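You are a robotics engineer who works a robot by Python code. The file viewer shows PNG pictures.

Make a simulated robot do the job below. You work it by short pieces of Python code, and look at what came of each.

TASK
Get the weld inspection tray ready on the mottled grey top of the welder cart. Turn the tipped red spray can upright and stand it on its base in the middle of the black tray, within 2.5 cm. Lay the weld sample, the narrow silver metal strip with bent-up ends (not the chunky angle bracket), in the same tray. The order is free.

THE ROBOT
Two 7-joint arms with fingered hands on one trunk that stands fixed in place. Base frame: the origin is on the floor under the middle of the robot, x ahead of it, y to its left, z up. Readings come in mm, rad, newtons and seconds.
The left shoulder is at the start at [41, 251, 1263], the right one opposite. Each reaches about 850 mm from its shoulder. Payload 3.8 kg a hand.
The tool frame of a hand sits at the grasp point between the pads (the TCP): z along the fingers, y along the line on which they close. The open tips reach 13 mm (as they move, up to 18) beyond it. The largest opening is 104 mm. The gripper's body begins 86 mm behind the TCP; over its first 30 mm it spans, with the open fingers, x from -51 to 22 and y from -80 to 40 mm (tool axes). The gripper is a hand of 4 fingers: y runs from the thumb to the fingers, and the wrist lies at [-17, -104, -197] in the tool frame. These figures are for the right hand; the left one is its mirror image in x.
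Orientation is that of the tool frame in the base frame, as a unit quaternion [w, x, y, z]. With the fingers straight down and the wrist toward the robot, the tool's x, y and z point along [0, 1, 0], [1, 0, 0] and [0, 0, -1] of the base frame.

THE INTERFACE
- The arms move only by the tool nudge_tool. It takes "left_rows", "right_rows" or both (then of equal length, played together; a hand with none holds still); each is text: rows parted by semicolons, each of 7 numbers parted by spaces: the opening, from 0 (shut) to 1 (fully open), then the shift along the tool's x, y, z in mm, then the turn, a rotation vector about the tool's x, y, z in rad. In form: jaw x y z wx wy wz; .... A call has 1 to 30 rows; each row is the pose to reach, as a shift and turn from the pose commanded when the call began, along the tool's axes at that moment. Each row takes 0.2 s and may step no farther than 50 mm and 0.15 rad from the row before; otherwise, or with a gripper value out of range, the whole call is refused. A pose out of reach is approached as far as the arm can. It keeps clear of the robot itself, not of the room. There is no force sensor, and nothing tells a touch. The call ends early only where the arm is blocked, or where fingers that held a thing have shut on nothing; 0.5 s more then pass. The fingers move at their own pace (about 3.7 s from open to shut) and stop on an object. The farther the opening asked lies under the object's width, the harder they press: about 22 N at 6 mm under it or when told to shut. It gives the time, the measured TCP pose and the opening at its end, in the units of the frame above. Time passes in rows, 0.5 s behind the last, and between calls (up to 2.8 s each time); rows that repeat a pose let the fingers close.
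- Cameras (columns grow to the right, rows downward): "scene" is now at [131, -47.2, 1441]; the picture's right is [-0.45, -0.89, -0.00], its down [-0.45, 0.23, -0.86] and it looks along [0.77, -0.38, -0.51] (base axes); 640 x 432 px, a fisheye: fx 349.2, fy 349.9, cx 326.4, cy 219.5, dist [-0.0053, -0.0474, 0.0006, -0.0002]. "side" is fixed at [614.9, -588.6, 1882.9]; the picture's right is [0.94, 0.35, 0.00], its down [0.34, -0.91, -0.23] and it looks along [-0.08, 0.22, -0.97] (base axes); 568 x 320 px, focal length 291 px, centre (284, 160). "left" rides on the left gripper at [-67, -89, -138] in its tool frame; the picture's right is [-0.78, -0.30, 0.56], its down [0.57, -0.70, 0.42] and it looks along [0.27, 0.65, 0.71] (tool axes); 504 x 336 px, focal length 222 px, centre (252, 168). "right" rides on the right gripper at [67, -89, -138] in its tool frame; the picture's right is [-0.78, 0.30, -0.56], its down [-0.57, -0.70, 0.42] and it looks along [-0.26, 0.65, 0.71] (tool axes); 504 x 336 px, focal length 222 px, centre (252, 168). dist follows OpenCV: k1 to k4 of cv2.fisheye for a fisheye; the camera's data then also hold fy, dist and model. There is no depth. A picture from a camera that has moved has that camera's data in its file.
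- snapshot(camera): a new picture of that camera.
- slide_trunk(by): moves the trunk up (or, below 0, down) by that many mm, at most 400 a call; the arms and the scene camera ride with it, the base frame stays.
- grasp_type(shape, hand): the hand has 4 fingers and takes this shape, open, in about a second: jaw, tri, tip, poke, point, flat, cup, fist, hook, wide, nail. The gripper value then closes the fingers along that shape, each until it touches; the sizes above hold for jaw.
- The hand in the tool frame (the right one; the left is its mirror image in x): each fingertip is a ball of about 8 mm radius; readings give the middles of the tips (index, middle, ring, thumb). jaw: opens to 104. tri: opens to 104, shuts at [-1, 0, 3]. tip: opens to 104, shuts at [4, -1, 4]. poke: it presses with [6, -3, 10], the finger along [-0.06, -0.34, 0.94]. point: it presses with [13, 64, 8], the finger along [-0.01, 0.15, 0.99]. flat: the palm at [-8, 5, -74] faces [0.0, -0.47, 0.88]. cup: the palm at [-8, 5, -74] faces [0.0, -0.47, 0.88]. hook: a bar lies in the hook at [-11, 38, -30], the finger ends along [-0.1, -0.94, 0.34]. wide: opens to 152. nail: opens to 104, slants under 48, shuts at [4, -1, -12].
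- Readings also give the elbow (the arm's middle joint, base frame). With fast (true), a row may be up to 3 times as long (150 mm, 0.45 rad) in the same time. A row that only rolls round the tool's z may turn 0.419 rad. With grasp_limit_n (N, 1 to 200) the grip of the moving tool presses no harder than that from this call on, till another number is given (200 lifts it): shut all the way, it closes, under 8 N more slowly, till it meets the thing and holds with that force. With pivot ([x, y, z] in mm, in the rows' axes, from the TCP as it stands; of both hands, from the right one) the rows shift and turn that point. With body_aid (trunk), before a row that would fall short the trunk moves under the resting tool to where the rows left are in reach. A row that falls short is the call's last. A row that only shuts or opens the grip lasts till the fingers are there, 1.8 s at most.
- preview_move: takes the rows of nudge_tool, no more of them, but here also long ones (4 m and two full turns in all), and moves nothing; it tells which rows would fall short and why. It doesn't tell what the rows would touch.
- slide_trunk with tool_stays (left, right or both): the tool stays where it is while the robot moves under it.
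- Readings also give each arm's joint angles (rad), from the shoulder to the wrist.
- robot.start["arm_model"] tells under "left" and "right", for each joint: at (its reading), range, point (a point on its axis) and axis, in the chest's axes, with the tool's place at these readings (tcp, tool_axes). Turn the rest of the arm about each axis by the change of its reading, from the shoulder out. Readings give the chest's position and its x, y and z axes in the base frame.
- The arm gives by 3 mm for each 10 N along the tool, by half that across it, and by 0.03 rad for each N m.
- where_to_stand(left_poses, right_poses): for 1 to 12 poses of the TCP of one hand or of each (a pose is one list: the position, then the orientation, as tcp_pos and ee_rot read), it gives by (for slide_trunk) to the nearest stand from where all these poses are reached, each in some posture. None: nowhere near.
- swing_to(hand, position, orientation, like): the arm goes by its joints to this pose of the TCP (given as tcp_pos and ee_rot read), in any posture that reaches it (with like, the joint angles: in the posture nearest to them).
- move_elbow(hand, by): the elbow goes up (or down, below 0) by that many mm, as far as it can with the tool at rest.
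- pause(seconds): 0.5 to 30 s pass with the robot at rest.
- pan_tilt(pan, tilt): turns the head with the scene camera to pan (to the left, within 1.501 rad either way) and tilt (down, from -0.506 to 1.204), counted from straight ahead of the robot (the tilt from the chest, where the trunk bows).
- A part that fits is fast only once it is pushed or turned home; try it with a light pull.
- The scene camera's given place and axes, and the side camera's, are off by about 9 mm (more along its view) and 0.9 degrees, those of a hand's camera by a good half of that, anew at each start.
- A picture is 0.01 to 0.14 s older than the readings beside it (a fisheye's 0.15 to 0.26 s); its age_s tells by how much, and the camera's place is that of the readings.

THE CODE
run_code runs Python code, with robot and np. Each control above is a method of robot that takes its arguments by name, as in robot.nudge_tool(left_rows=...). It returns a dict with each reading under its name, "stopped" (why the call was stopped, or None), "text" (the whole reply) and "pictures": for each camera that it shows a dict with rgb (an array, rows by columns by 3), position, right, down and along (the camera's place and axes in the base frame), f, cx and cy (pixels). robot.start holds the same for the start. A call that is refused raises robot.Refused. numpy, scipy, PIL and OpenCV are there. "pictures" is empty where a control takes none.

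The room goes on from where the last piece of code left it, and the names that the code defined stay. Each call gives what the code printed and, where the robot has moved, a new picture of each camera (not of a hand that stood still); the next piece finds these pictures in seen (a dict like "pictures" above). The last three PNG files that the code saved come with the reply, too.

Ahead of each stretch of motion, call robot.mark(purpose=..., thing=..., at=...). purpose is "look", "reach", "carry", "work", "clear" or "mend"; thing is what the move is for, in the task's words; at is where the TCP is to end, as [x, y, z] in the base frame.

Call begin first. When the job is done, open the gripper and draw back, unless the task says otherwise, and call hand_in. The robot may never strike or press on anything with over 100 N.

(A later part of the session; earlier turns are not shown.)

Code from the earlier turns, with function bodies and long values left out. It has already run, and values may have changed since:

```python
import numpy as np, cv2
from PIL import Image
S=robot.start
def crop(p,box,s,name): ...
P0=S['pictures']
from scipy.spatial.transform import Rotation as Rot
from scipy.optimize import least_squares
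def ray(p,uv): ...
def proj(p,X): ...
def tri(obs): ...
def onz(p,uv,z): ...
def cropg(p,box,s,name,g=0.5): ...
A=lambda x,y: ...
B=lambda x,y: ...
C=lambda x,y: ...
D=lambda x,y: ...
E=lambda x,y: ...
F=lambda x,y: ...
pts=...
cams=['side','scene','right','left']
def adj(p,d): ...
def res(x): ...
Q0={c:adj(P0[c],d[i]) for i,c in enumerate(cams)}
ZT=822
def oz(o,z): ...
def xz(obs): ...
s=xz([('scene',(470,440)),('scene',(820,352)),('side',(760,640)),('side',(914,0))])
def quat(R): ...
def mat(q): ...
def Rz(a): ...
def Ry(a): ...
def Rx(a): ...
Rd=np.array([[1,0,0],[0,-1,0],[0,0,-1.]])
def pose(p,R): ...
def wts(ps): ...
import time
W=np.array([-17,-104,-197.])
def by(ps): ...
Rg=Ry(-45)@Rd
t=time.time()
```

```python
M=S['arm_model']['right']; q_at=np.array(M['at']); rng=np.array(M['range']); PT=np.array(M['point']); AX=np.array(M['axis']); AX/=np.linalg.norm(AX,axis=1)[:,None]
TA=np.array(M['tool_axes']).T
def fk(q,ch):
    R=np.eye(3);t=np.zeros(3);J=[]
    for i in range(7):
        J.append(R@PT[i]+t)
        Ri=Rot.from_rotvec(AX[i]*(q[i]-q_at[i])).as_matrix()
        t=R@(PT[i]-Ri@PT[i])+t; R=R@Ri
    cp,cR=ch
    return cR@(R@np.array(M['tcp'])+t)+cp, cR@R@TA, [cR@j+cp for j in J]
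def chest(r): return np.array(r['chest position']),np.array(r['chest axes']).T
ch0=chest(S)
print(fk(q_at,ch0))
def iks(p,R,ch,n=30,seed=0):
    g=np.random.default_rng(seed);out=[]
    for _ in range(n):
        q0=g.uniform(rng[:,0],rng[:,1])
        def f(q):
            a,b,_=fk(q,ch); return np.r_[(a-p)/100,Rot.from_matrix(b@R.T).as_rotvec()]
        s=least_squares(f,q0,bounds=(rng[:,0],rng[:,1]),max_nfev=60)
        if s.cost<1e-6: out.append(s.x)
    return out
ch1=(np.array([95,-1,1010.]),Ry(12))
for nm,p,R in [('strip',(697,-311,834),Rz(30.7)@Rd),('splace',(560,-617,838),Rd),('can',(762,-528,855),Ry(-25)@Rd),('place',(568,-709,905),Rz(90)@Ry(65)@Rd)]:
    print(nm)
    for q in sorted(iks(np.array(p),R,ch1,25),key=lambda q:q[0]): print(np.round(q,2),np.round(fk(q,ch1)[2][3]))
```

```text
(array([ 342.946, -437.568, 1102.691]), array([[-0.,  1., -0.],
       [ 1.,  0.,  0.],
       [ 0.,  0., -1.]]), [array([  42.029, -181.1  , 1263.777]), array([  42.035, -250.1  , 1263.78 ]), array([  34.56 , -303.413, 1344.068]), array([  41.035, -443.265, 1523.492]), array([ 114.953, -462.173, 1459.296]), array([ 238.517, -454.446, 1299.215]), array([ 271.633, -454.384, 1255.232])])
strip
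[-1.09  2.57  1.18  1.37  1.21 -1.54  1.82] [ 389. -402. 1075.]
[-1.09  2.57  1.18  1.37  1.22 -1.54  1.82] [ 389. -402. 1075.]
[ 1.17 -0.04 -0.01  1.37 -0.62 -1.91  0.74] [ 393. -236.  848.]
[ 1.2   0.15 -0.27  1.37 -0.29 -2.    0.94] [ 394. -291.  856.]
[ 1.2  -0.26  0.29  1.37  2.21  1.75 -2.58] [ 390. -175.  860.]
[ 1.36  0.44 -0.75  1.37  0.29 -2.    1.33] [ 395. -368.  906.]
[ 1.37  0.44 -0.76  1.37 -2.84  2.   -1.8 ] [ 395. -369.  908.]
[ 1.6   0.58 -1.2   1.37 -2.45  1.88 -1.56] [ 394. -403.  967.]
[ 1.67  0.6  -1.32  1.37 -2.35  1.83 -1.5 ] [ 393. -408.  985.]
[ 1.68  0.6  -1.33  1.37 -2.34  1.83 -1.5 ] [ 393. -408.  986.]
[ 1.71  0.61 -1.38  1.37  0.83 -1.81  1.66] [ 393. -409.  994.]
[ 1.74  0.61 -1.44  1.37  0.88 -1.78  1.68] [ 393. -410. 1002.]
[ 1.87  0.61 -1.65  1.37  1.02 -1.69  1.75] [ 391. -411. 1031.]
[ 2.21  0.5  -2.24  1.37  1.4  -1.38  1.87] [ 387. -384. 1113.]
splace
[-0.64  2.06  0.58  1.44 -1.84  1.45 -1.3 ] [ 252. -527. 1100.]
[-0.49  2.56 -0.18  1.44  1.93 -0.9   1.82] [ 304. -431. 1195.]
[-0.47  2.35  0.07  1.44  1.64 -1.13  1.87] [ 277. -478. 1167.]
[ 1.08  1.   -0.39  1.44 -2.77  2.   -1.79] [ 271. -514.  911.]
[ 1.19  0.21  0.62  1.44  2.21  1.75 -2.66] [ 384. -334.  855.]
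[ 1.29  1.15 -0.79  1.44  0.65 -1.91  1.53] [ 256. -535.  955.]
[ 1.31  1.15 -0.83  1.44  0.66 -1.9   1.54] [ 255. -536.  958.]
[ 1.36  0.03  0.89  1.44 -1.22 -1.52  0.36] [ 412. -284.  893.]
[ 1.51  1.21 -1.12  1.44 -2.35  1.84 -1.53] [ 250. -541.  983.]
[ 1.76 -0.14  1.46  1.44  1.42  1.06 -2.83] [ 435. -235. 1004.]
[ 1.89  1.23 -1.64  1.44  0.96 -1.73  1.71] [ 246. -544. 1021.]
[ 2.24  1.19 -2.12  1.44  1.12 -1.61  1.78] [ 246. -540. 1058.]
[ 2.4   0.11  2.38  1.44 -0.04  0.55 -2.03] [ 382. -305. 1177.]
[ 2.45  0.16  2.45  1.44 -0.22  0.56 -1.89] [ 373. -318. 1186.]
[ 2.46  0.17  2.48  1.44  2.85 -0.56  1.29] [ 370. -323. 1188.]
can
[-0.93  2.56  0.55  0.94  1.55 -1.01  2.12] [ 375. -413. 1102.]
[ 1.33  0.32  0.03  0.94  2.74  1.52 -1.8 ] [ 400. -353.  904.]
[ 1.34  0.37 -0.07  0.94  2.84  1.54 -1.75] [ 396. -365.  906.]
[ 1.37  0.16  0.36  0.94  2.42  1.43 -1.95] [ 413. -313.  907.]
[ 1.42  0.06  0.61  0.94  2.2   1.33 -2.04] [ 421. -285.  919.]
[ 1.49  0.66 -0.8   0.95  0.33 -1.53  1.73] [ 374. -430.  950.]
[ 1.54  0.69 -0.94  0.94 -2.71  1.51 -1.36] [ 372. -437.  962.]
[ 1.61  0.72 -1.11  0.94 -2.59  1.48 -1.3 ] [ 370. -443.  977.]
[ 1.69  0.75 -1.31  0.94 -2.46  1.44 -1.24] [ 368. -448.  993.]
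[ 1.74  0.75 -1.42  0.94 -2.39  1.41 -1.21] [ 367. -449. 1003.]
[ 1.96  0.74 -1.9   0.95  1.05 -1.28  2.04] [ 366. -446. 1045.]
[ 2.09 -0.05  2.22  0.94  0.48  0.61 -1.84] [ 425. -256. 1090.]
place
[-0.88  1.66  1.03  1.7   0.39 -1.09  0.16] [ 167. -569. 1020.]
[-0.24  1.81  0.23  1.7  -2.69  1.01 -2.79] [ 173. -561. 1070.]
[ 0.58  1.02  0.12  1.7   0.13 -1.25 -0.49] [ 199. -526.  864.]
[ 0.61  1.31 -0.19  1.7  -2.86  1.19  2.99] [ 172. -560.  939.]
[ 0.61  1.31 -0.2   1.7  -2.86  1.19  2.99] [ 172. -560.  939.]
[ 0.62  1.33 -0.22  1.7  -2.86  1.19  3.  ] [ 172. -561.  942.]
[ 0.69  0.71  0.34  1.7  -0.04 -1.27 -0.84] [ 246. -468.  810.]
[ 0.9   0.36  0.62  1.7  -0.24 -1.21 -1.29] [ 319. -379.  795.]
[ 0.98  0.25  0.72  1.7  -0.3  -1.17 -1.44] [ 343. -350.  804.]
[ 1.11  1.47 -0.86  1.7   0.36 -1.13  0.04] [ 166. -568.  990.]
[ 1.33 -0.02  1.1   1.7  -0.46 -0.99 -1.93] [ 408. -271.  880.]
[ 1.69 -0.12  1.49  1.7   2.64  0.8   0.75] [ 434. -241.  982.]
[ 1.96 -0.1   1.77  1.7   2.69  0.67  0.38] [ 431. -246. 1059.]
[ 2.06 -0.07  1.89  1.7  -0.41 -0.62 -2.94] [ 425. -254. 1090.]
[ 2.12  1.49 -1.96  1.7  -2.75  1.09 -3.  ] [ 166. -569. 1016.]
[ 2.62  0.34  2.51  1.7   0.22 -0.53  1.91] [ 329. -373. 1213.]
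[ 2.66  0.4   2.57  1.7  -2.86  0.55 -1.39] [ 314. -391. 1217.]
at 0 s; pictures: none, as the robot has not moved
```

```python
def ik(p,R,ch,q0,w=0.01):
    q0=np.clip(q0,rng[:,0]+1e-4,rng[:,1]-1e-4)
    def f(q):
        a,b,_=fk(q,ch); return np.r_[(a-p)/100,Rot.from_matrix(b@R.T).as_rotvec(),w*(q-q0)]
    s=least_squares(f,q0,bounds=(rng[:,0],rng[:,1]))
    return s.x,np.linalg.norm(s.fun[:6])
Rs=Rz(30.7)@Rd
qn=np.array([1.95,0.6,-1.75,1.37,1.1,-1.6,1.8])
p0=np.array(S['right_tcp_pos']);R0=mat(S['right_ee_rot'])
print('swing first')
q1,e=ik(np.array([660,-315,1200.]),Rs,ch0,qn);print(q1,e)
for s in np.linspace(0,1,9):
    a,b,J=fk(q_at+(q1-q_at)*s,ch0);print(np.round(a),b[:,2],np.round(J[3]))
print('trunk first')
q=q_at.copy()
for s in np.linspace(0,1,11):
    ch=(ch0[0]+(ch1[0]-ch0[0])*s,Ry(3.3+8.7*s)); q,e=ik(p0,R0,ch,q)
print(q,e,fk(q,ch1)[2][3])
q2,e=ik(np.array([690,-311,940.]),Rs,ch1,qn);print(q2,e)
for s in np.linspace(0,1,9):
    a,b,J=fk(q+(q2-q)*s,ch1);print(np.round(a),b[:,2],np.round(J[3]))
print('straight')
qq=q.copy()
for s in np.linspace(0,1,21):
    qq,e=ik(p0+(np.array([690,-311,940.])-p0)*s,Rz(90-59.3*s)@Rd,ch1,qq)
    if round(s*20)%4==0: print(qq,e,fk(qq,ch1)[2][3])
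def row(j,p,R,pc,Rc):
    d=Rc.T@(np.array(p)-pc); w=Rot.from_matrix(Rc.T@R).as_rotvec()
    return '%.3f %.2f %.2f %.2f %.4f %.4f %.4f'%(j,*d,*w)
print(robot.preview_move(right_rows=row(1,(690,-311,940),Rs,p0,R0))['text'])
```

```text
swing first
[ 1.951  0.467 -1.754  1.05   1.188 -1.684  1.53 ] 0.0001099628621052782
[ 343. -438. 1103.] [-0.  0. -1.] [  41. -443. 1523.]
[ 375. -519. 1104.] [ 0.154  0.057 -0.986] [  -1. -505. 1458.]
[ 401. -569. 1073.] [ 0.228  0.137 -0.964] [  -7. -549. 1378.]
[ 440. -577. 1027.] [ 0.235  0.236 -0.943] [  25. -571. 1302.]
[ 494. -546.  991.] [ 0.189  0.322 -0.928] [  87. -570. 1247.]
[ 554. -490.  987.] [ 0.107  0.358 -0.928] [ 165. -547. 1225.]
[ 608. -427. 1021.] [ 0.025  0.314 -0.949] [ 242. -503. 1241.]
[ 647. -368. 1094.] [-0.019  0.187 -0.982] [ 301. -443. 1288.]
[ 660. -315. 1200.] [ 0. -0. -1.] [ 329. -369. 1355.]
trunk first
[ 0.982  2.502 -0.315  2.036  2.421 -1.148  0.051] 1.6213653122554583e-05 [ -45.368 -449.48  1208.281]
[ 2.11   0.586 -1.714  1.316  1.18  -1.771  1.655] 3.376743223209185e-05
[ 345. -438. 1099.] [-0.001  0.001 -1.   ] [ -45. -449. 1208.]
[ 360. -484. 1064.] [ 0.016  0.239 -0.971] [ -27. -507. 1147.]
[ 395. -507. 1014.] [-0.007  0.43  -0.903] [  15. -548. 1089.]
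[ 444. -501.  962.] [-0.065  0.553 -0.831] [  76. -570. 1043.]
[ 499. -473.  918.] [-0.139  0.597 -0.79 ] [ 148. -571. 1015.]
[ 554. -430.  890.] [-0.201  0.563 -0.801] [ 224. -554. 1009.]
[ 604. -385.  880.] [-0.219  0.451 -0.865] [ 293. -518. 1023.]
[ 650. -345.  895.] [-0.159  0.26  -0.952] [ 347. -467. 1054.]
[ 690. -311.  940.] [ 0.  0. -1.] [ 382. -404. 1097.]
straight
[ 0.983  2.502 -0.315  2.037  2.42  -1.147  0.051] 4.0804817825920877e-07 [ -45.654 -449.35  1208.185]
[ 0.703  2.566 -0.203  2.104  2.285 -0.912  0.433] 3.2378502202696116e-05 [   9.985 -430.144 1256.465]
[ 0.387  2.566  0.003  2.073  2.036 -0.874  0.936] 3.641165369021714e-05 [  92.253 -425.02  1279.103]
[ 0.036  2.566  0.257  1.935  1.838 -0.999  1.351] 3.0488942402783225e-05 [ 186.552 -418.788 1273.351]
[-0.356  2.566  0.58   1.69   1.683 -1.246  1.61 ] 4.144278281495272e-05 [ 281.536 -411.535 1230.696]
[-0.97   2.566  1.32   1.316  1.253 -1.717  1.676] 0.0004924173007010408 [ 378.477 -401.276 1110.813]
every row is in reach
right fingertips at the last pose, as now bent (base frame): [[729.0, -356.0, 939.0], [710.0, -369.0, 938.0], [688.0, -380.0, 942.0], [658.0, -260.0, 941.0]]
at 0 s; pictures: scene, side
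```

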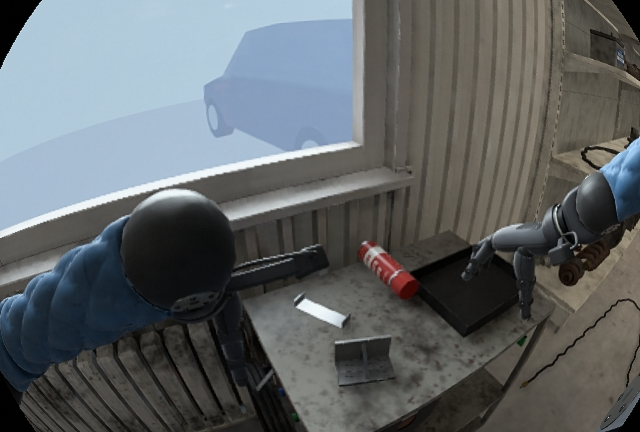

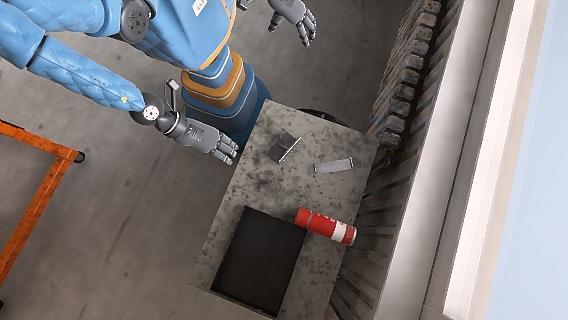

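```python
r=robot.preview_move(right_rows=row(1,(690,-311,940),Rs,p0,R0)); print({k:v for k,v in r.items() if k!='pictures'})
seq=[((690,-311,940),Rs),((697,-311,822),Rs),((690,-311,940),Rs),((560,-617,940),Rd),((560,-617,826),Rd),((560,-617,940),Rd),((720,-528,950),Ry(-28)@Rd),((762,-528,855),Ry(-28)@Rd)]
print(robot.preview_move(right_rows=';'.join(row(1,p,R,p0,R0) for p,R in seq))['text'])
for z in (1100,1150,1200):
    print(z,robot.preview_move(right_rows=row(1,(690,-311,z),Rs,p0,R0))['text'])
```

```text
{'stopped': None, 'text': 'every row is in reach\nright fingertips at the last pose, as now bent (base frame): [[729.0, -356.0, 939.0], [710.0, -369.0, 938.0], [688.0, -380.0, 942.0], [658.0, -260.0, 941.0]]', 'every row is in reach': '', 'right fingertips at the last pose, as now bent (base frame)': [[729.0, -356.0, 939.0], [710.0, -369.0, 938.0], [688.0, -380.0, 942.0], [658.0, -260.0, 941.0]]}
right hand would fall short: row 2, 8 (row 2: the arm is stretched; short by 30.0 mm and 0.0 rad; the last pose is in reach with the trunk moved by -250.0 mm; with body_aid the robot looks for a place from which the rows are in reach)
right fingertips at the last pose, as now bent (base frame): [[772.0, -588.0, 860.0], [753.0, -589.0, 849.0], [730.0, -588.0, 841.0], [761.0, -469.0, 857.0]]
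1100 every row is in reach
right fingertips at the last pose, as now bent (base frame): [[729.0, -356.0, 1099.0], [710.0, -369.0, 1098.0], [689.0, -380.0, 1102.0], [658.0, -260.0, 1101.0]]
1150 every row is in reach
right fingertips at the last pose, as now bent (base frame): [[729.0, -356.0, 1149.0], [710.0, -369.0, 1148.0], [688.0, -380.0, 1152.0], [658.0, -260.0, 1151.0]]
1200 every row is in reach
right fingertips at the last pose, as now bent (base frame): [[729.0, -356.0, 1199.0], [710.0, -369.0, 1198.0], [689.0, -380.0, 1202.0], [658.0, -260.0, 1201.0]]
at 0 s; pictures: scene, side
```

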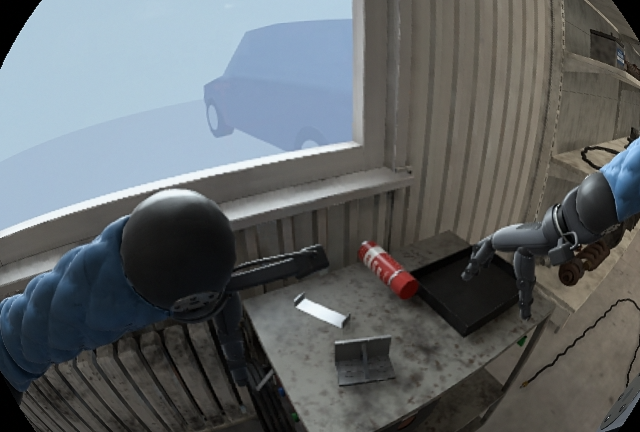

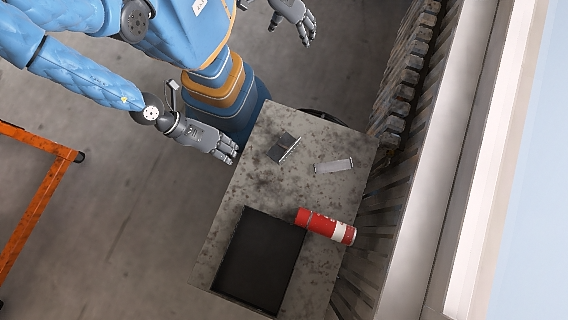

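```python
from scipy.spatial.transform import Slerp
from scipy.ndimage import gaussian_filter1d
class St: pass
st=St(); st.p=p0.copy(); st.R=R0.copy(); st.j=1.0
def plan(wps,v=40,w=0.12,blend=0.8,ramp=2.0):
    """wps: list of (p,R,jaw); returns smooth sampled list"""
    P=[st.p]+[np.array(a[0],float) for a in wps]; Rr=[st.R]+[a[1] for a in wps]; Jw=[st.j]+[a[2] for a in wps]
    T=[0]
    for i in range(1,len(P)):
        vi=wps[i-1][3] if len(wps[i-1])>3 else v
        T.append(T[-1]+max(np.linalg.norm(P[i]-P[i-1])/vi,Rot.from_matrix(Rr[i-1].T@Rr[i]).magnitude()/w,1e-3))
    dt=0.02; pad=ramp*blend
    n=int(np.ceil(T[-1]+2*pad))
    ts=np.arange(-pad-4*blend,T[-1]+pad+4*blend,dt); tc=np.clip(ts,0,T[-1])
    pp=np.array([np.interp(tc,T,[a[k] for a in P]) for k in range(3)]).T
    qq=Slerp(T,Rot.from_matrix(Rr))(tc).as_quat()
    for i in range(1,len(qq)):
        if qq[i]@qq[i-1]<0: qq[i]*=-1
    Z=gaussian_filter1d(np.c_[pp,qq],blend/dt,axis=0,mode='nearest')
    out=[]
    for t in np.linspace(-pad,T[-1]+pad,n+1)[1:]:
        z=np.array([np.interp(t,ts,Z[:,k]) for k in range(7)])
        out.append((z[:3],Rot.from_quat(z[3:]).as_matrix(),float(np.interp(t,T,Jw))))
    out[-1]=(P[-1],Rr[-1],Jw[-1])
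    return out
def rows(tr): return ';'.join(row(j,p,R,st.p,st.R) for p,R,j in tr)
def show(r):
    for k in ['stopped','time_s','right_tcp_pos','right_ee_rot','right_finger_gap','right_fingertips','right_joint angles','right_elbow','chest position','left_tcp_pos']: print(k,r.get(k))
def go(tr,**kw):
    r=robot.nudge_tool(right_rows=rows(tr),**kw)
    if r['stopped']: st.p=np.array(r['right_tcp_pos']); st.R=mat(r['right_ee_rot'])
    else: st.p,st.R=tr[-1][0].copy(),tr[-1][1].copy()
    st.j=tr[-1][2]; st.r=r; show(r); return r
def prev(tr): 
    t=robot.preview_move(right_rows=rows(tr))['text']; print(len(tr),t); return t.startswith('every')
tr=plan([((692,-313,930),Rs,0.46)])
if prev(tr):
    robot.mark(purpose='reach',thing='weld sample',at=[694,-313,822])
    r=robot.grasp_type(shape='nail',hand='right'); show(r)
    go(tr)
```

```text
14 right hand would fall short: row 10, 11, 12, 13, 14 (row 10: joint 1, 2 at its end (1 is at the shoulder); short by 9.0 mm and 0.017 rad; another posture of the arm reaches the last pose; with body_aid the robot looks for a place from which the rows are in reach)
right fingertips at the last pose, as now bent (base frame): [[731.0, -358.0, 929.0], [712.0, -371.0, 928.0], [690.0, -382.0, 932.0], [660.0, -262.0, 931.0]]
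at 0 s; pictures: scene, side
```

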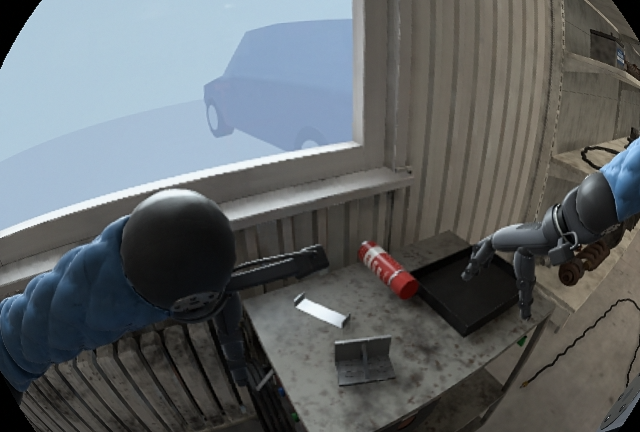

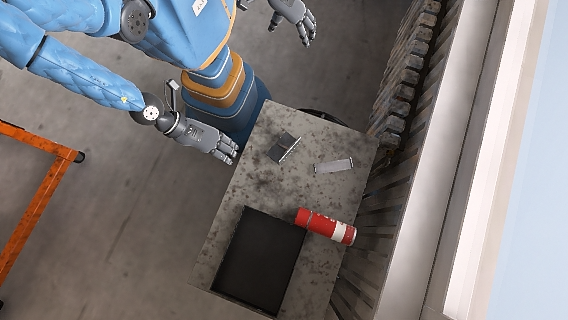

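```python
q1,e=ik(np.array([685,-313,1185.]),Rs,ch0,np.array([1.9,0.55,-1.7,1.2,1.1,-1.6,1.7]));print(q1,e)
robot.mark(purpose='reach',thing='weld sample',at=[696,-312,822])
r=robot.grasp_type(shape='nail',hand='right'); show(r)
try:
    r=robot.swing_to(hand='right',position=[685,-313,1185],orientation=quat(Rs),like=[float(v) for v in q1]); show(r); st.r=r
except robot.Refused as e: print('refused',e)
```

```text
[ 1.887  0.381 -1.717  0.868  1.14  -1.635  1.456] 0.00013266355629180192
stopped None
time_s 0.9
right_tcp_pos [344.7, -437.8, 1099.1]
right_ee_rot [-0.002, 0.707, 0.707, -0.001]
right_finger_gap 98.1
right_fingertips [[12.1, 58.6, 3.6], [-11.0, -2.8, -41.1], [-30.3, -7.2, -51.4], [0.4, -59.0, 1.0]]
right_joint angles [0.145, 2.559, -0.681, 2.381, 1.007, -0.037, 1.272]
right_elbow [40.9, -441.9, 1523.6]
chest position [25.2, -1.2, 1264.0]
left_tcp_pos [428.0, -56.8, 1131.6]
stopped None
time_s 6.9
right_tcp_pos [685.6, -313.0, 1184.8]
right_ee_rot [-0.001, 0.964, 0.267, 0.0]
right_finger_gap 98.1
right_fingertips [[12.1, 58.6, 3.6], [-10.6, -3.5, -44.9], [-30.5, -6.6, -54.1], [0.4, -59.0, 1.0]]
right_joint angles [1.859, 0.394, -1.628, 0.895, 1.068, -1.676, 1.449]
right_elbow [340.6, -344.1, 1332.6]
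chest position [25.4, 1.1, 1263.7]
left_tcp_pos [427.7, -56.6, 1131.2]
at 7 s; pictures: scene, right, side
```

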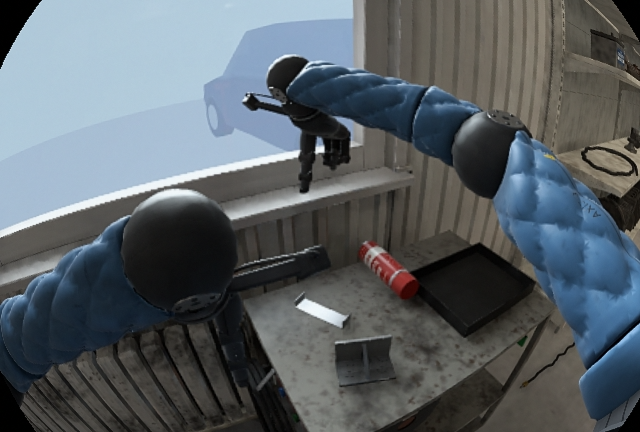

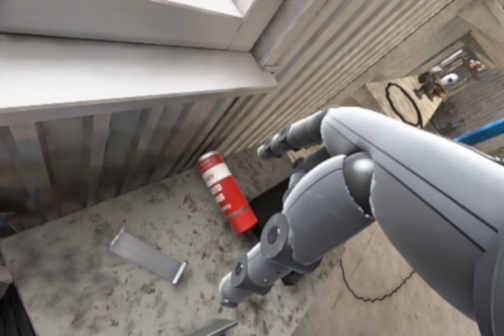

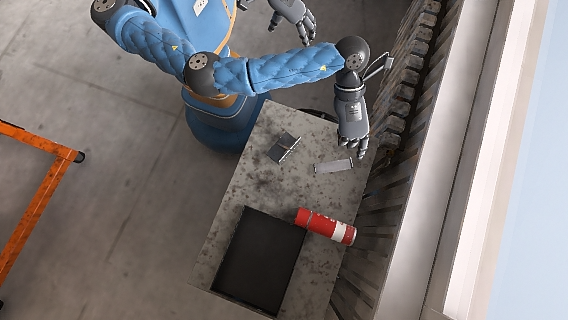

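```python
P1=dict(seen); r1=st.r
r=robot.slide_trunk(by=-240); show(r); st.r=r; print(r['chest axes'],r['left_ee_rot'],r['left_joint angles'])
st.p=np.array(r['right_tcp_pos']); st.R=mat(r['right_ee_rot'])
```

```text
stopped None
time_s 10.7
right_tcp_pos [684.4, -313.4, 945.7]
right_ee_rot [-0.002, 0.964, 0.267, -0.001]
right_finger_gap 98.1
right_fingertips [[12.1, 58.6, 3.6], [-10.6, -3.5, -44.9], [-30.5, -6.6, -54.1], [0.4, -59.0, 1.0]]
right_joint angles [1.847, 0.593, -1.201, 1.393, 0.813, -2.021, 1.531]
right_elbow [394.8, -407.0, 1036.7]
chest position [98.9, -0.8, 1024.6]
left_tcp_pos [427.6, -56.5, 892.6]
[[0.967, 0.0002, -0.2549], [0.0, 1.0, 0.001], [0.2549, -0.0009, 0.967]] [0.001, 0.707, 0.707, -0.001] [1.845, 0.03, -1.347, 2.1, 1.077, -2.019, 1.885]
at 11 s; pictures: scene, right, left, side
```

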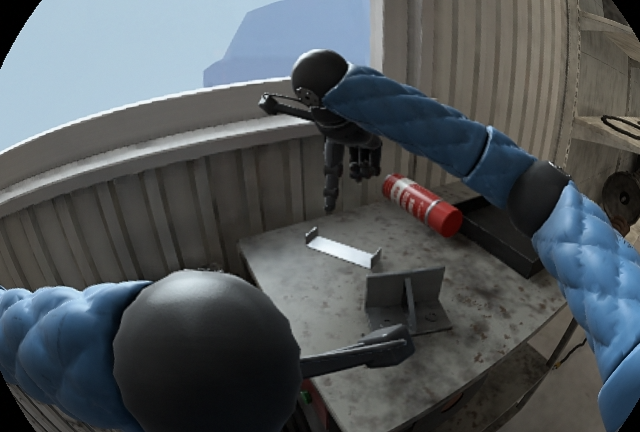

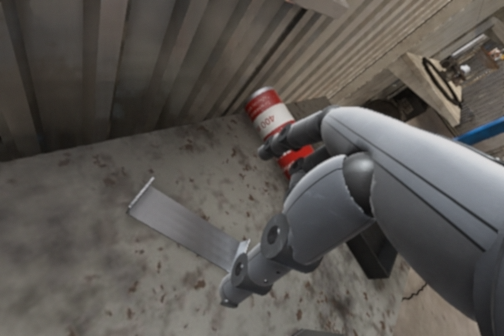

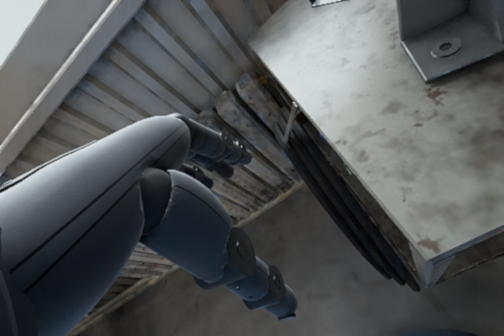

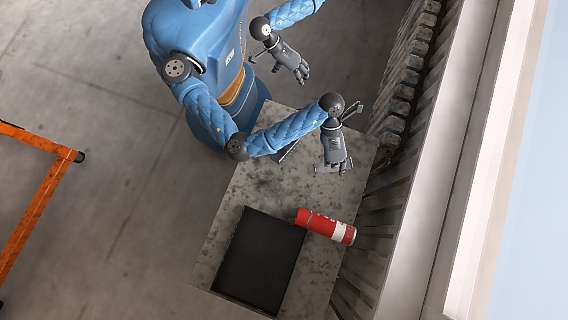

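```python
P2=dict(seen); r2=st.r
crop(P2['right'],(110,160,280,320),7,'a.png')
crop(P1['right'],(90,140,270,336),6,'b.png')
crop(P2['scene'],(290,160,480,350),6,'c.png')
```

```text
at 11 s; pictures: a.png, b.png, c.png
```

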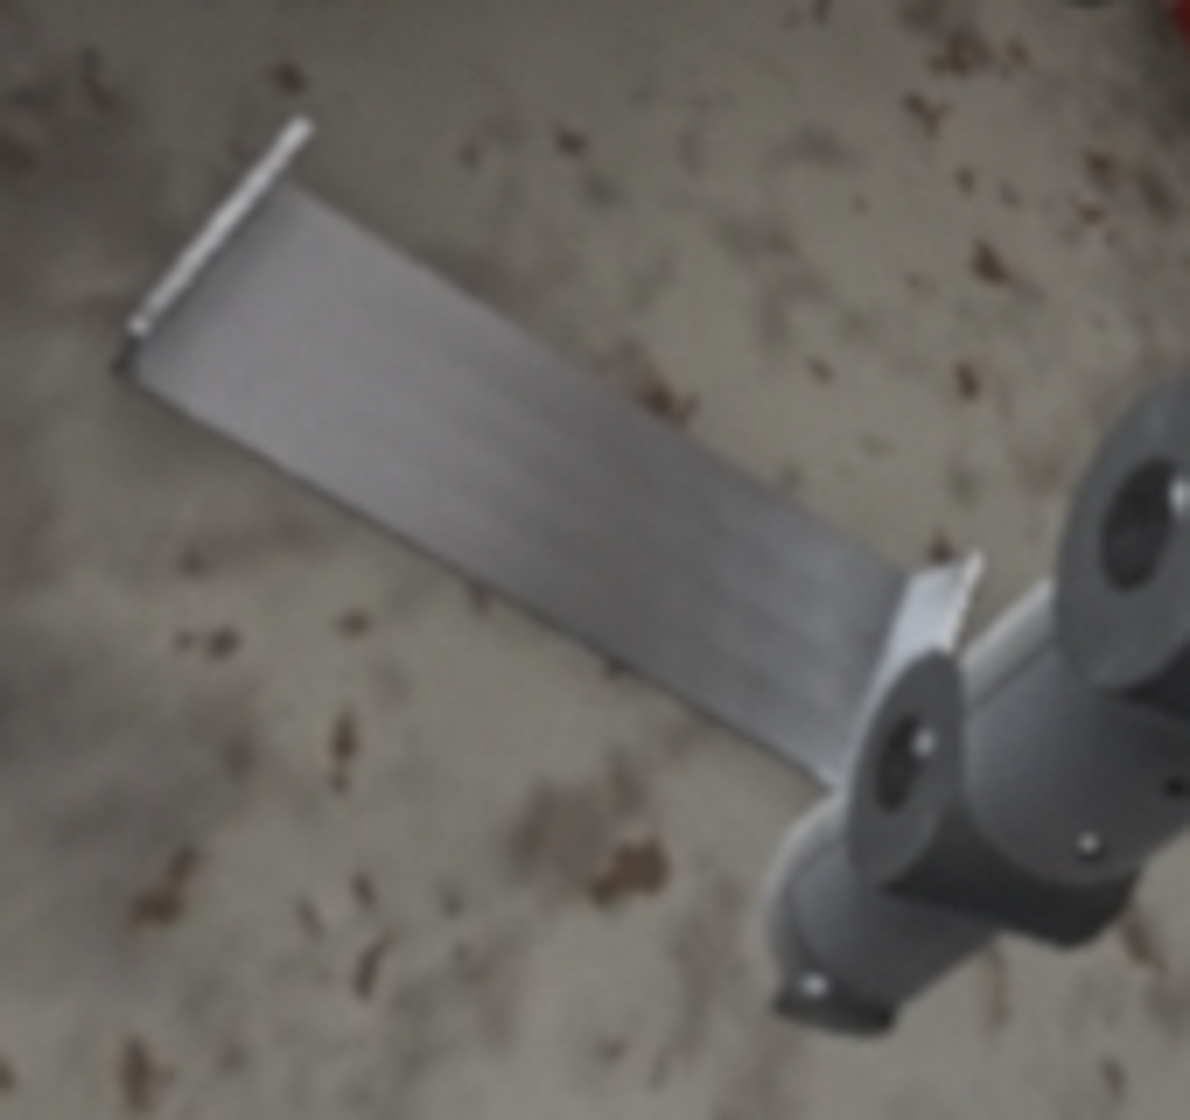

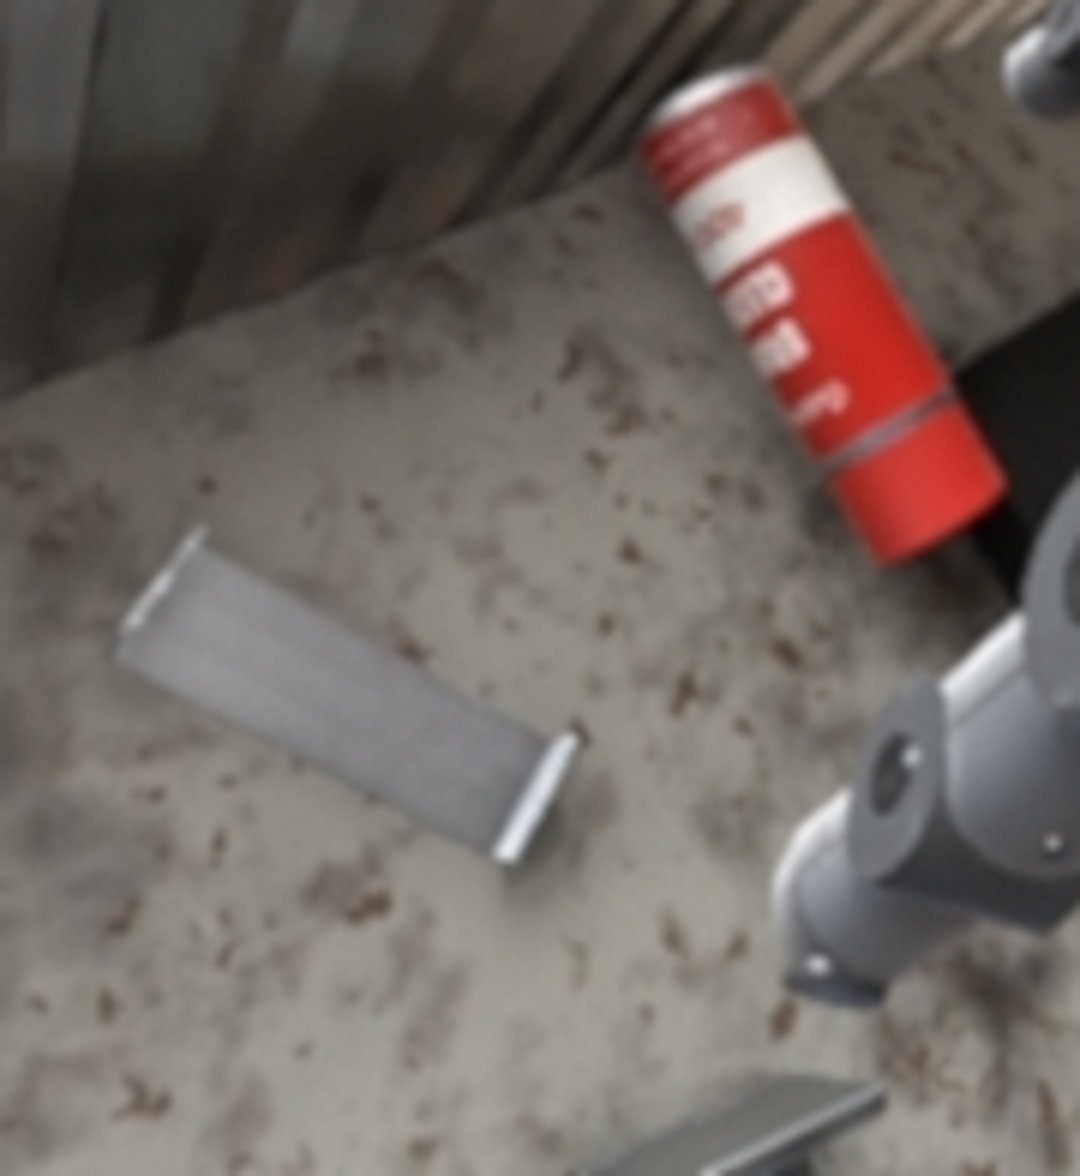

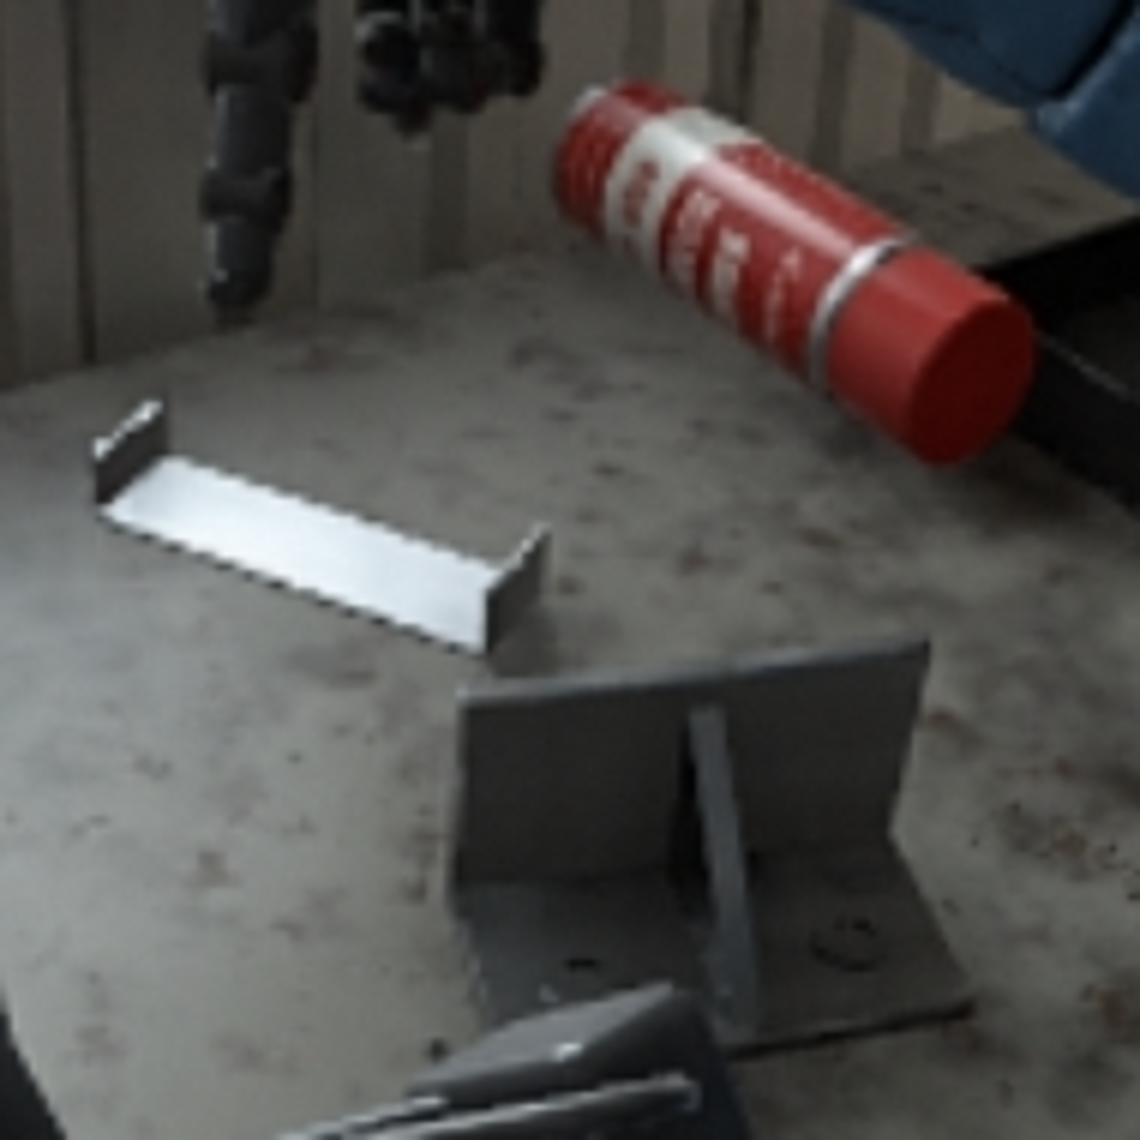

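```python
IM={'side':P0['side'],'scene':P0['scene'],'right':P0['right'],'left':P0['left'],'right1':P1['right'],'right2':P2['right'],'scene2':P2['scene'],'left2':P2['left']}
G=lambda x,y:('right2',(110+x/7,160+y/7)); H=lambda x,y:('right1',(90+x/6,140+y/6)); I=lambda x,y:('scene2',(290+x/6,160+y/6))
pts['S_fl']+=[G(136,330),H(128,629),I(98,448)]
pts['S_fr']+=[G(305,120),H(201,528),I(157,400)]
pts['S_nl']+=[H(513,860),I(487,592)]
pts['S_nr']+=[G(976,553),H(574,735),I(546,525)]
pts['S_flb']=[G(127,374),H(118,655),I(103,511),D(272,388)]
pts['S_frb']=[G(278,176),I(166,453),D(300,332)]
pts['S_nlb']=[I(486,650),D(527,411)]
pts['S_nrb']=[G(917,576)]
pts['Br_tl']+=[I(460,696)]; pts['Br_tr']+=[I(928,640)]; pts['Br_br']+=[I(973,1002)]
pts['Br_bl']+=[('left2',(426,81))]
pts['T_nl']+=[('left2',(427,261))]
pts['sp3']+=[H(787,652),I(820,536)]
pts['sp4']=[G(287,77),H(207,485)]
pts['sp5']=[G(988,265),H(629,551),I(606,470),D(602,240)]
pts['sp6']=[G(967,381),H(606,624)]
pts['sp7']=[G(632,872),H(368,905),I(347,677),D(441,450)]
pts['sp8']=[G(220,641),H(154,795)]
pts['sp9']=[G(570,142),H(371,503)]
pts['sp10']=[H(686,692),I(692,557),D(682,293)]
flat=['T_nl','T_fl','T_nr','Tr_nlb']+['sp%d'%i for i in range(1,11)]
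def cam_of(n): return n.rstrip('0123456789')
def adjc(p,d):
    q=dict(p); Bm=np.array([p['right'],p['down'],p['along']]).T
    q['position']=p['position']+Bm@d[:3]; B2=Bm@Rot.from_rotvec(d[3:]).as_matrix()
    q['right'],q['down'],q['along']=B2.T
    return q
def strip_pts(s,zt):
    cx,cy,a,L,Wd,Hh=s; R=Rz(a); o={}
    for n1,sx in (('f',1),('n',-1)):
        for n2,sy in (('l',1),('r',-1)):
            b=np.array([cx,cy,zt])+R@np.array([sx*L/2,sy*Wd/2,0])
            o['S_'+n1+n2]=b+[0,0,Hh]; o['S_'+n1+n2+'b']=b+[0,0,2]
    return o
def bundle():
    global DC,XP,ZT,SP
    keys=[k for k in pts if not k.startswith('S_')]
    X0=np.array([tri([(IM[c],uv) for c,uv in pts[k]])[0] for k in keys])
    def unpack(x):
        d=x[:24].reshape(4,6); X=dict(zip(keys,x[31:].reshape(-1,3))); X.update(strip_pts(x[25:31],x[24])); return d,X
    def res(x):
        d,X=unpack(x); r=[]
        Q={n:adjc(p,d[cams.index(cam_of(n))]) for n,p in IM.items()}
        for i in range(4):
            s=1 if i<2 else .55
            r+=list(d[i,:3]/(np.array([5,5,8])*s))+list(d[i,3:]/(0.01*s))
        for k in pts:
            for c,uv in pts[k]: r+=list((proj(Q[c],X[k])-uv)/0.5)
            if k in flat: r.append((X[k][2]-x[24])/0.3)
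        return np.array(r)
    sol=least_squares(res,np.r_[np.zeros(24),822,697,-311,30.7,136,39,20,X0.ravel()],loss='soft_l1',x_scale='jac')
    d,XP=unpack(sol.x); DC=dict(zip(cams,d)); ZT=sol.x[24]; SP=sol.x[25:31]
    sd=np.sqrt(np.diag(np.linalg.inv(sol.jac.T@sol.jac)))
    print(d,'\nzt,strip',sol.x[24:31],'sd',sd[24:31],'cost',sol.cost,len(sol.fun))
bundle()
for k in pts: print(k,XP[k],[tuple(np.round(proj(adjc(IM[c],DC[cam_of(c)]),XP[k])-uv,1).tolist()) for c,uv in pts[k]])
```

```text
[[-0.986 -0.161 -6.062  0.001 -0.005  0.001]
 [-1.532 -3.95   9.136  0.01  -0.002  0.019]
 [-4.442  3.839 -5.268  0.001  0.001  0.003]
 [ 2.028 -3.29  -0.982 -0.007 -0.01   0.01 ]] 
zt,strip [ 818.883  697.32  -310.194   30.087  137.326   38.768   22.419] sd [3.654 1.453 1.341 0.286 0.718 0.563 0.619] cost 70.45102295916783 240
T_nl [ 359.425 -139.844  818.862] [(-0.1, -0.7), (-0.4, 0.0), (0.2, -0.1)]
T_fl [ 831.647 -143.916  818.899] [(-0.1, 0.4), (-0.2, -0.1), (-0.0, 0.3)]
T_nr [ 360.524 -875.452  818.927] [(-0.0, 0.4), (-0.2, 0.9)]
Br_tl [ 548.872 -266.361  885.017] [(-0.4, 0.2), (-0.2, 0.2), (0.3, -0.1), (-0.3, 0.4), (0.4, -0.2)]
Br_tr [ 509.139 -378.314  884.22 ] [(-0.5, -0.1), (0.2, -0.4), (-0.0, 0.2), (-0.4, 0.1)]
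Br_bl [ 488.435 -244.119  819.097] [(0.6, 0.7), (-0.2, 0.6), (-0.3, 0.0), (-0.0, 0.0), (0.1, -0.2)]
Br_br [ 446.344 -353.923  823.914] [(-0.4, -0.1), (-0.4, -0.2), (0.0, 0.2), (0.0, 0.0)]
S_fl [ 747.015 -259.     841.302] [(-0.1, -0.4), (0.5, 0.9), (-0.2, 0.3), (0.7, 0.6), (1.2, -0.6), (-1.8, 2.2), (-0.8, 1.2)]
S_fr [ 766.449 -292.545  841.302] [(0.2, 0.3), (0.1, -0.3), (-1.0, 0.9), (0.2, 0.3), (0.1, 1.2), (0.9, -0.1), (1.0, 0.1)]
S_nl [ 628.191 -327.844  841.302] [(-0.1, -1.3), (-0.3, -0.8), (0.0, -1.5), (-0.3, -1.0), (0.8, -1.3), (0.1, 0.1)]
S_nr [ 647.626 -361.388  841.302] [(0.5, 0.3), (0.8, -1.5), (0.5, -0.2), (0.1, -0.2), (0.1, 0.7), (0.7, -0.0), (0.0, 0.1)]
Tr_nl [ 450.038 -560.49   856.678] [(0.2, -0.3), (-0.1, 0.4), (0.6, 0.1)]
Tr_nlb [ 451.372 -563.831  818.861] [(0.4, -0.7), (-0.6, -0.1)]
Tr_nr [ 447.679 -857.157  857.163] [(0.1, -0.0), (0.0, 0.1)]
Tr_fl [ 681.644 -566.753  857.282] [(-0.9, 0.2), (-0.5, -0.1)]
sp1 [ 439.557 -527.922  818.88 ] [(-0.1, 0.1), (0.2, 0.1), (-0.0, -0.2)]
sp2 [ 385.955 -525.704  818.864] [(0.3, -0.3), (0.4, -0.0), (0.0, -0.1)]
sp3 [ 624.515 -454.336  818.887] [(0.6, -0.1), (0.1, -0.3), (-0.1, 0.1), (-0.1, 0.3)]
S_flb [ 747.015 -259.     820.883] [(-0.7, -1.1), (-1.3, -0.3), (-1.1, -0.2), (-0.1, -0.5)]
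S_frb [ 766.449 -292.545  820.883] [(-0.2, -0.1), (-0.2, 0.1), (0.4, 0.6)]
S_nlb [ 628.191 -327.844  820.883] [(-0.4, -0.1), (0.0, 0.2)]
S_nrb [ 647.626 -361.388  820.883] [(0.1, 0.4)]
sp4 [ 782.882 -302.869  818.887] [(0.0, 0.1), (-0.0, -0.1)]
sp5 [ 691.188 -417.897  818.855] [(-0.1, 0.1), (-0.0, 0.1), (0.2, -0.3), (-0.1, -0.0)]
sp6 [ 672.925 -396.892  818.884] [(-0.0, 0.0), (-0.0, -0.1)]
sp7 [ 639.365 -289.537  818.877] [(-0.4, 0.1), (0.3, 0.0), (0.4, -0.6), (0.0, 0.3)]
sp8 [ 703.491 -253.901  818.892] [(-0.2, 0.2), (0.3, -0.3)]
sp9 [ 752.838 -344.482  818.876] [(0.1, -0.0), (-0.2, 0.0)]
sp10 [ 635.742 -411.404  818.93 ] [(0.0, -0.3), (0.3, 0.3), (-0.2, 0.1)]
at 11 s; pictures: none, as the robot has not moved
```

```python
Rs=Rz(30.1)@Rd
tr=plan([((693,-312.7,858),Rs,0.47)],v=13)
n=len(tr); tr=[(p,R,float(np.interp(i+1,[0,n-1],[1,0.47]))) for i,(p,R,j) in enumerate(tr)]
if prev(tr): go(tr)
```

```text
10 every row is in reach
right fingertips at the last pose, as now bent (base frame): [[733.0, -357.0, 855.0], [683.0, -315.0, 902.0], [664.0, -321.0, 911.0], [664.0, -261.0, 856.0]]
stopped None
time_s 13.1
right_tcp_pos [693.8, -313.5, 857.2]
right_ee_rot [0.001, 0.966, 0.258, 0.001]
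right_finger_gap 49.0
right_fingertips [[10.5, 31.0, -11.7], [-11.1, -3.6, -46.4], [-30.5, -6.6, -54.1], [0.7, -32.7, -12.0]]
right_joint angles [1.803, 0.63, -1.419, 1.422, 0.881, -1.836, 1.703]
right_elbow [392.4, -419.1, 1018.2]
chest position [100.2, -0.5, 1024.1]
left_tcp_pos [427.9, -55.9, 892.2]
at 13 s; pictures: scene, right, side
```

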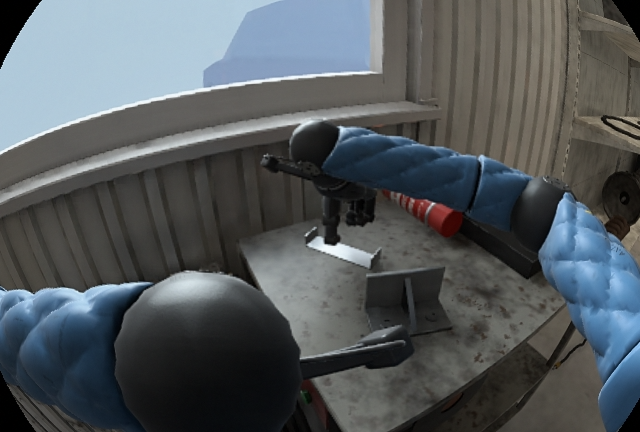

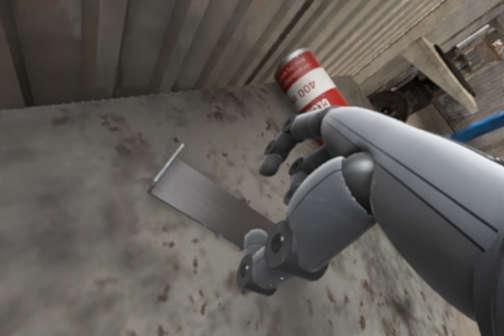

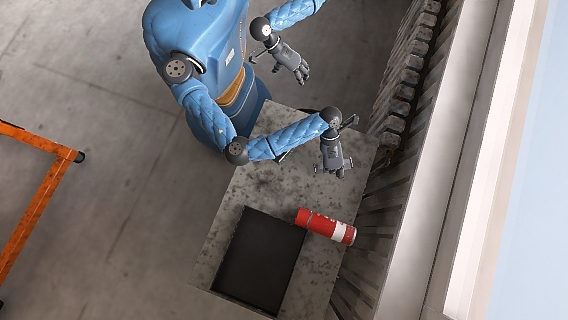

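```python
from PIL import ImageDraw
P3=dict(seen); r3=st.r
def tips(r): return np.array(r['right_tcp_pos'])+np.array(r['right_fingertips'])@mat(r['right_ee_rot']).T
def over(p,cam,box,s,name,balls=(),lines=(),g=0.8,raw=False):
    a=(255*(p['rgb']/255.)**g).astype(np.uint8)
    im=Image.fromarray(a).crop(box); im=im.resize((im.width*s,im.height*s),Image.BICUBIC); dr=ImageDraw.Draw(im)
    for q,col in ([(p,'yellow')] if raw else [])+[(adjc(p,DC[cam]),'lime')]:
        f=lambda X:(proj(q,X)-box[:2])*s
        for X,rad in balls:
            u=f(X); rr=max(2,rad*q['f']/np.linalg.norm(X-q['position'])*s); dr.ellipse([u[0]-rr,u[1]-rr,u[0]+rr,u[1]+rr],outline=col)
        for L in lines: dr.line([tuple(f(X)) for X in L],fill=col)
    im.save(name)
sl=[[XP[k] for k in ('S_fl','S_fr','S_frb','S_nrb','S_nr','S_nl','S_nlb','S_flb','S_fl')]]
over(P3['right'],'right',(130,110,330,310),6,'a.png',[(t,8) for t in tips(r3)[[0,3]]],sl,raw=True)
over(P2['right'],'right',(190,110,330,320),6,'b.png',[(t,8) for t in tips(r2)[[0,3]]],raw=True)
over(P3['scene'],'scene',(290,180,400,280),10,'c.png',[(t,8) for t in tips(r3)[[0,3]]],sl,g=0.55)
```

```text
at 13 s; pictures: a.png, b.png, c.png
```

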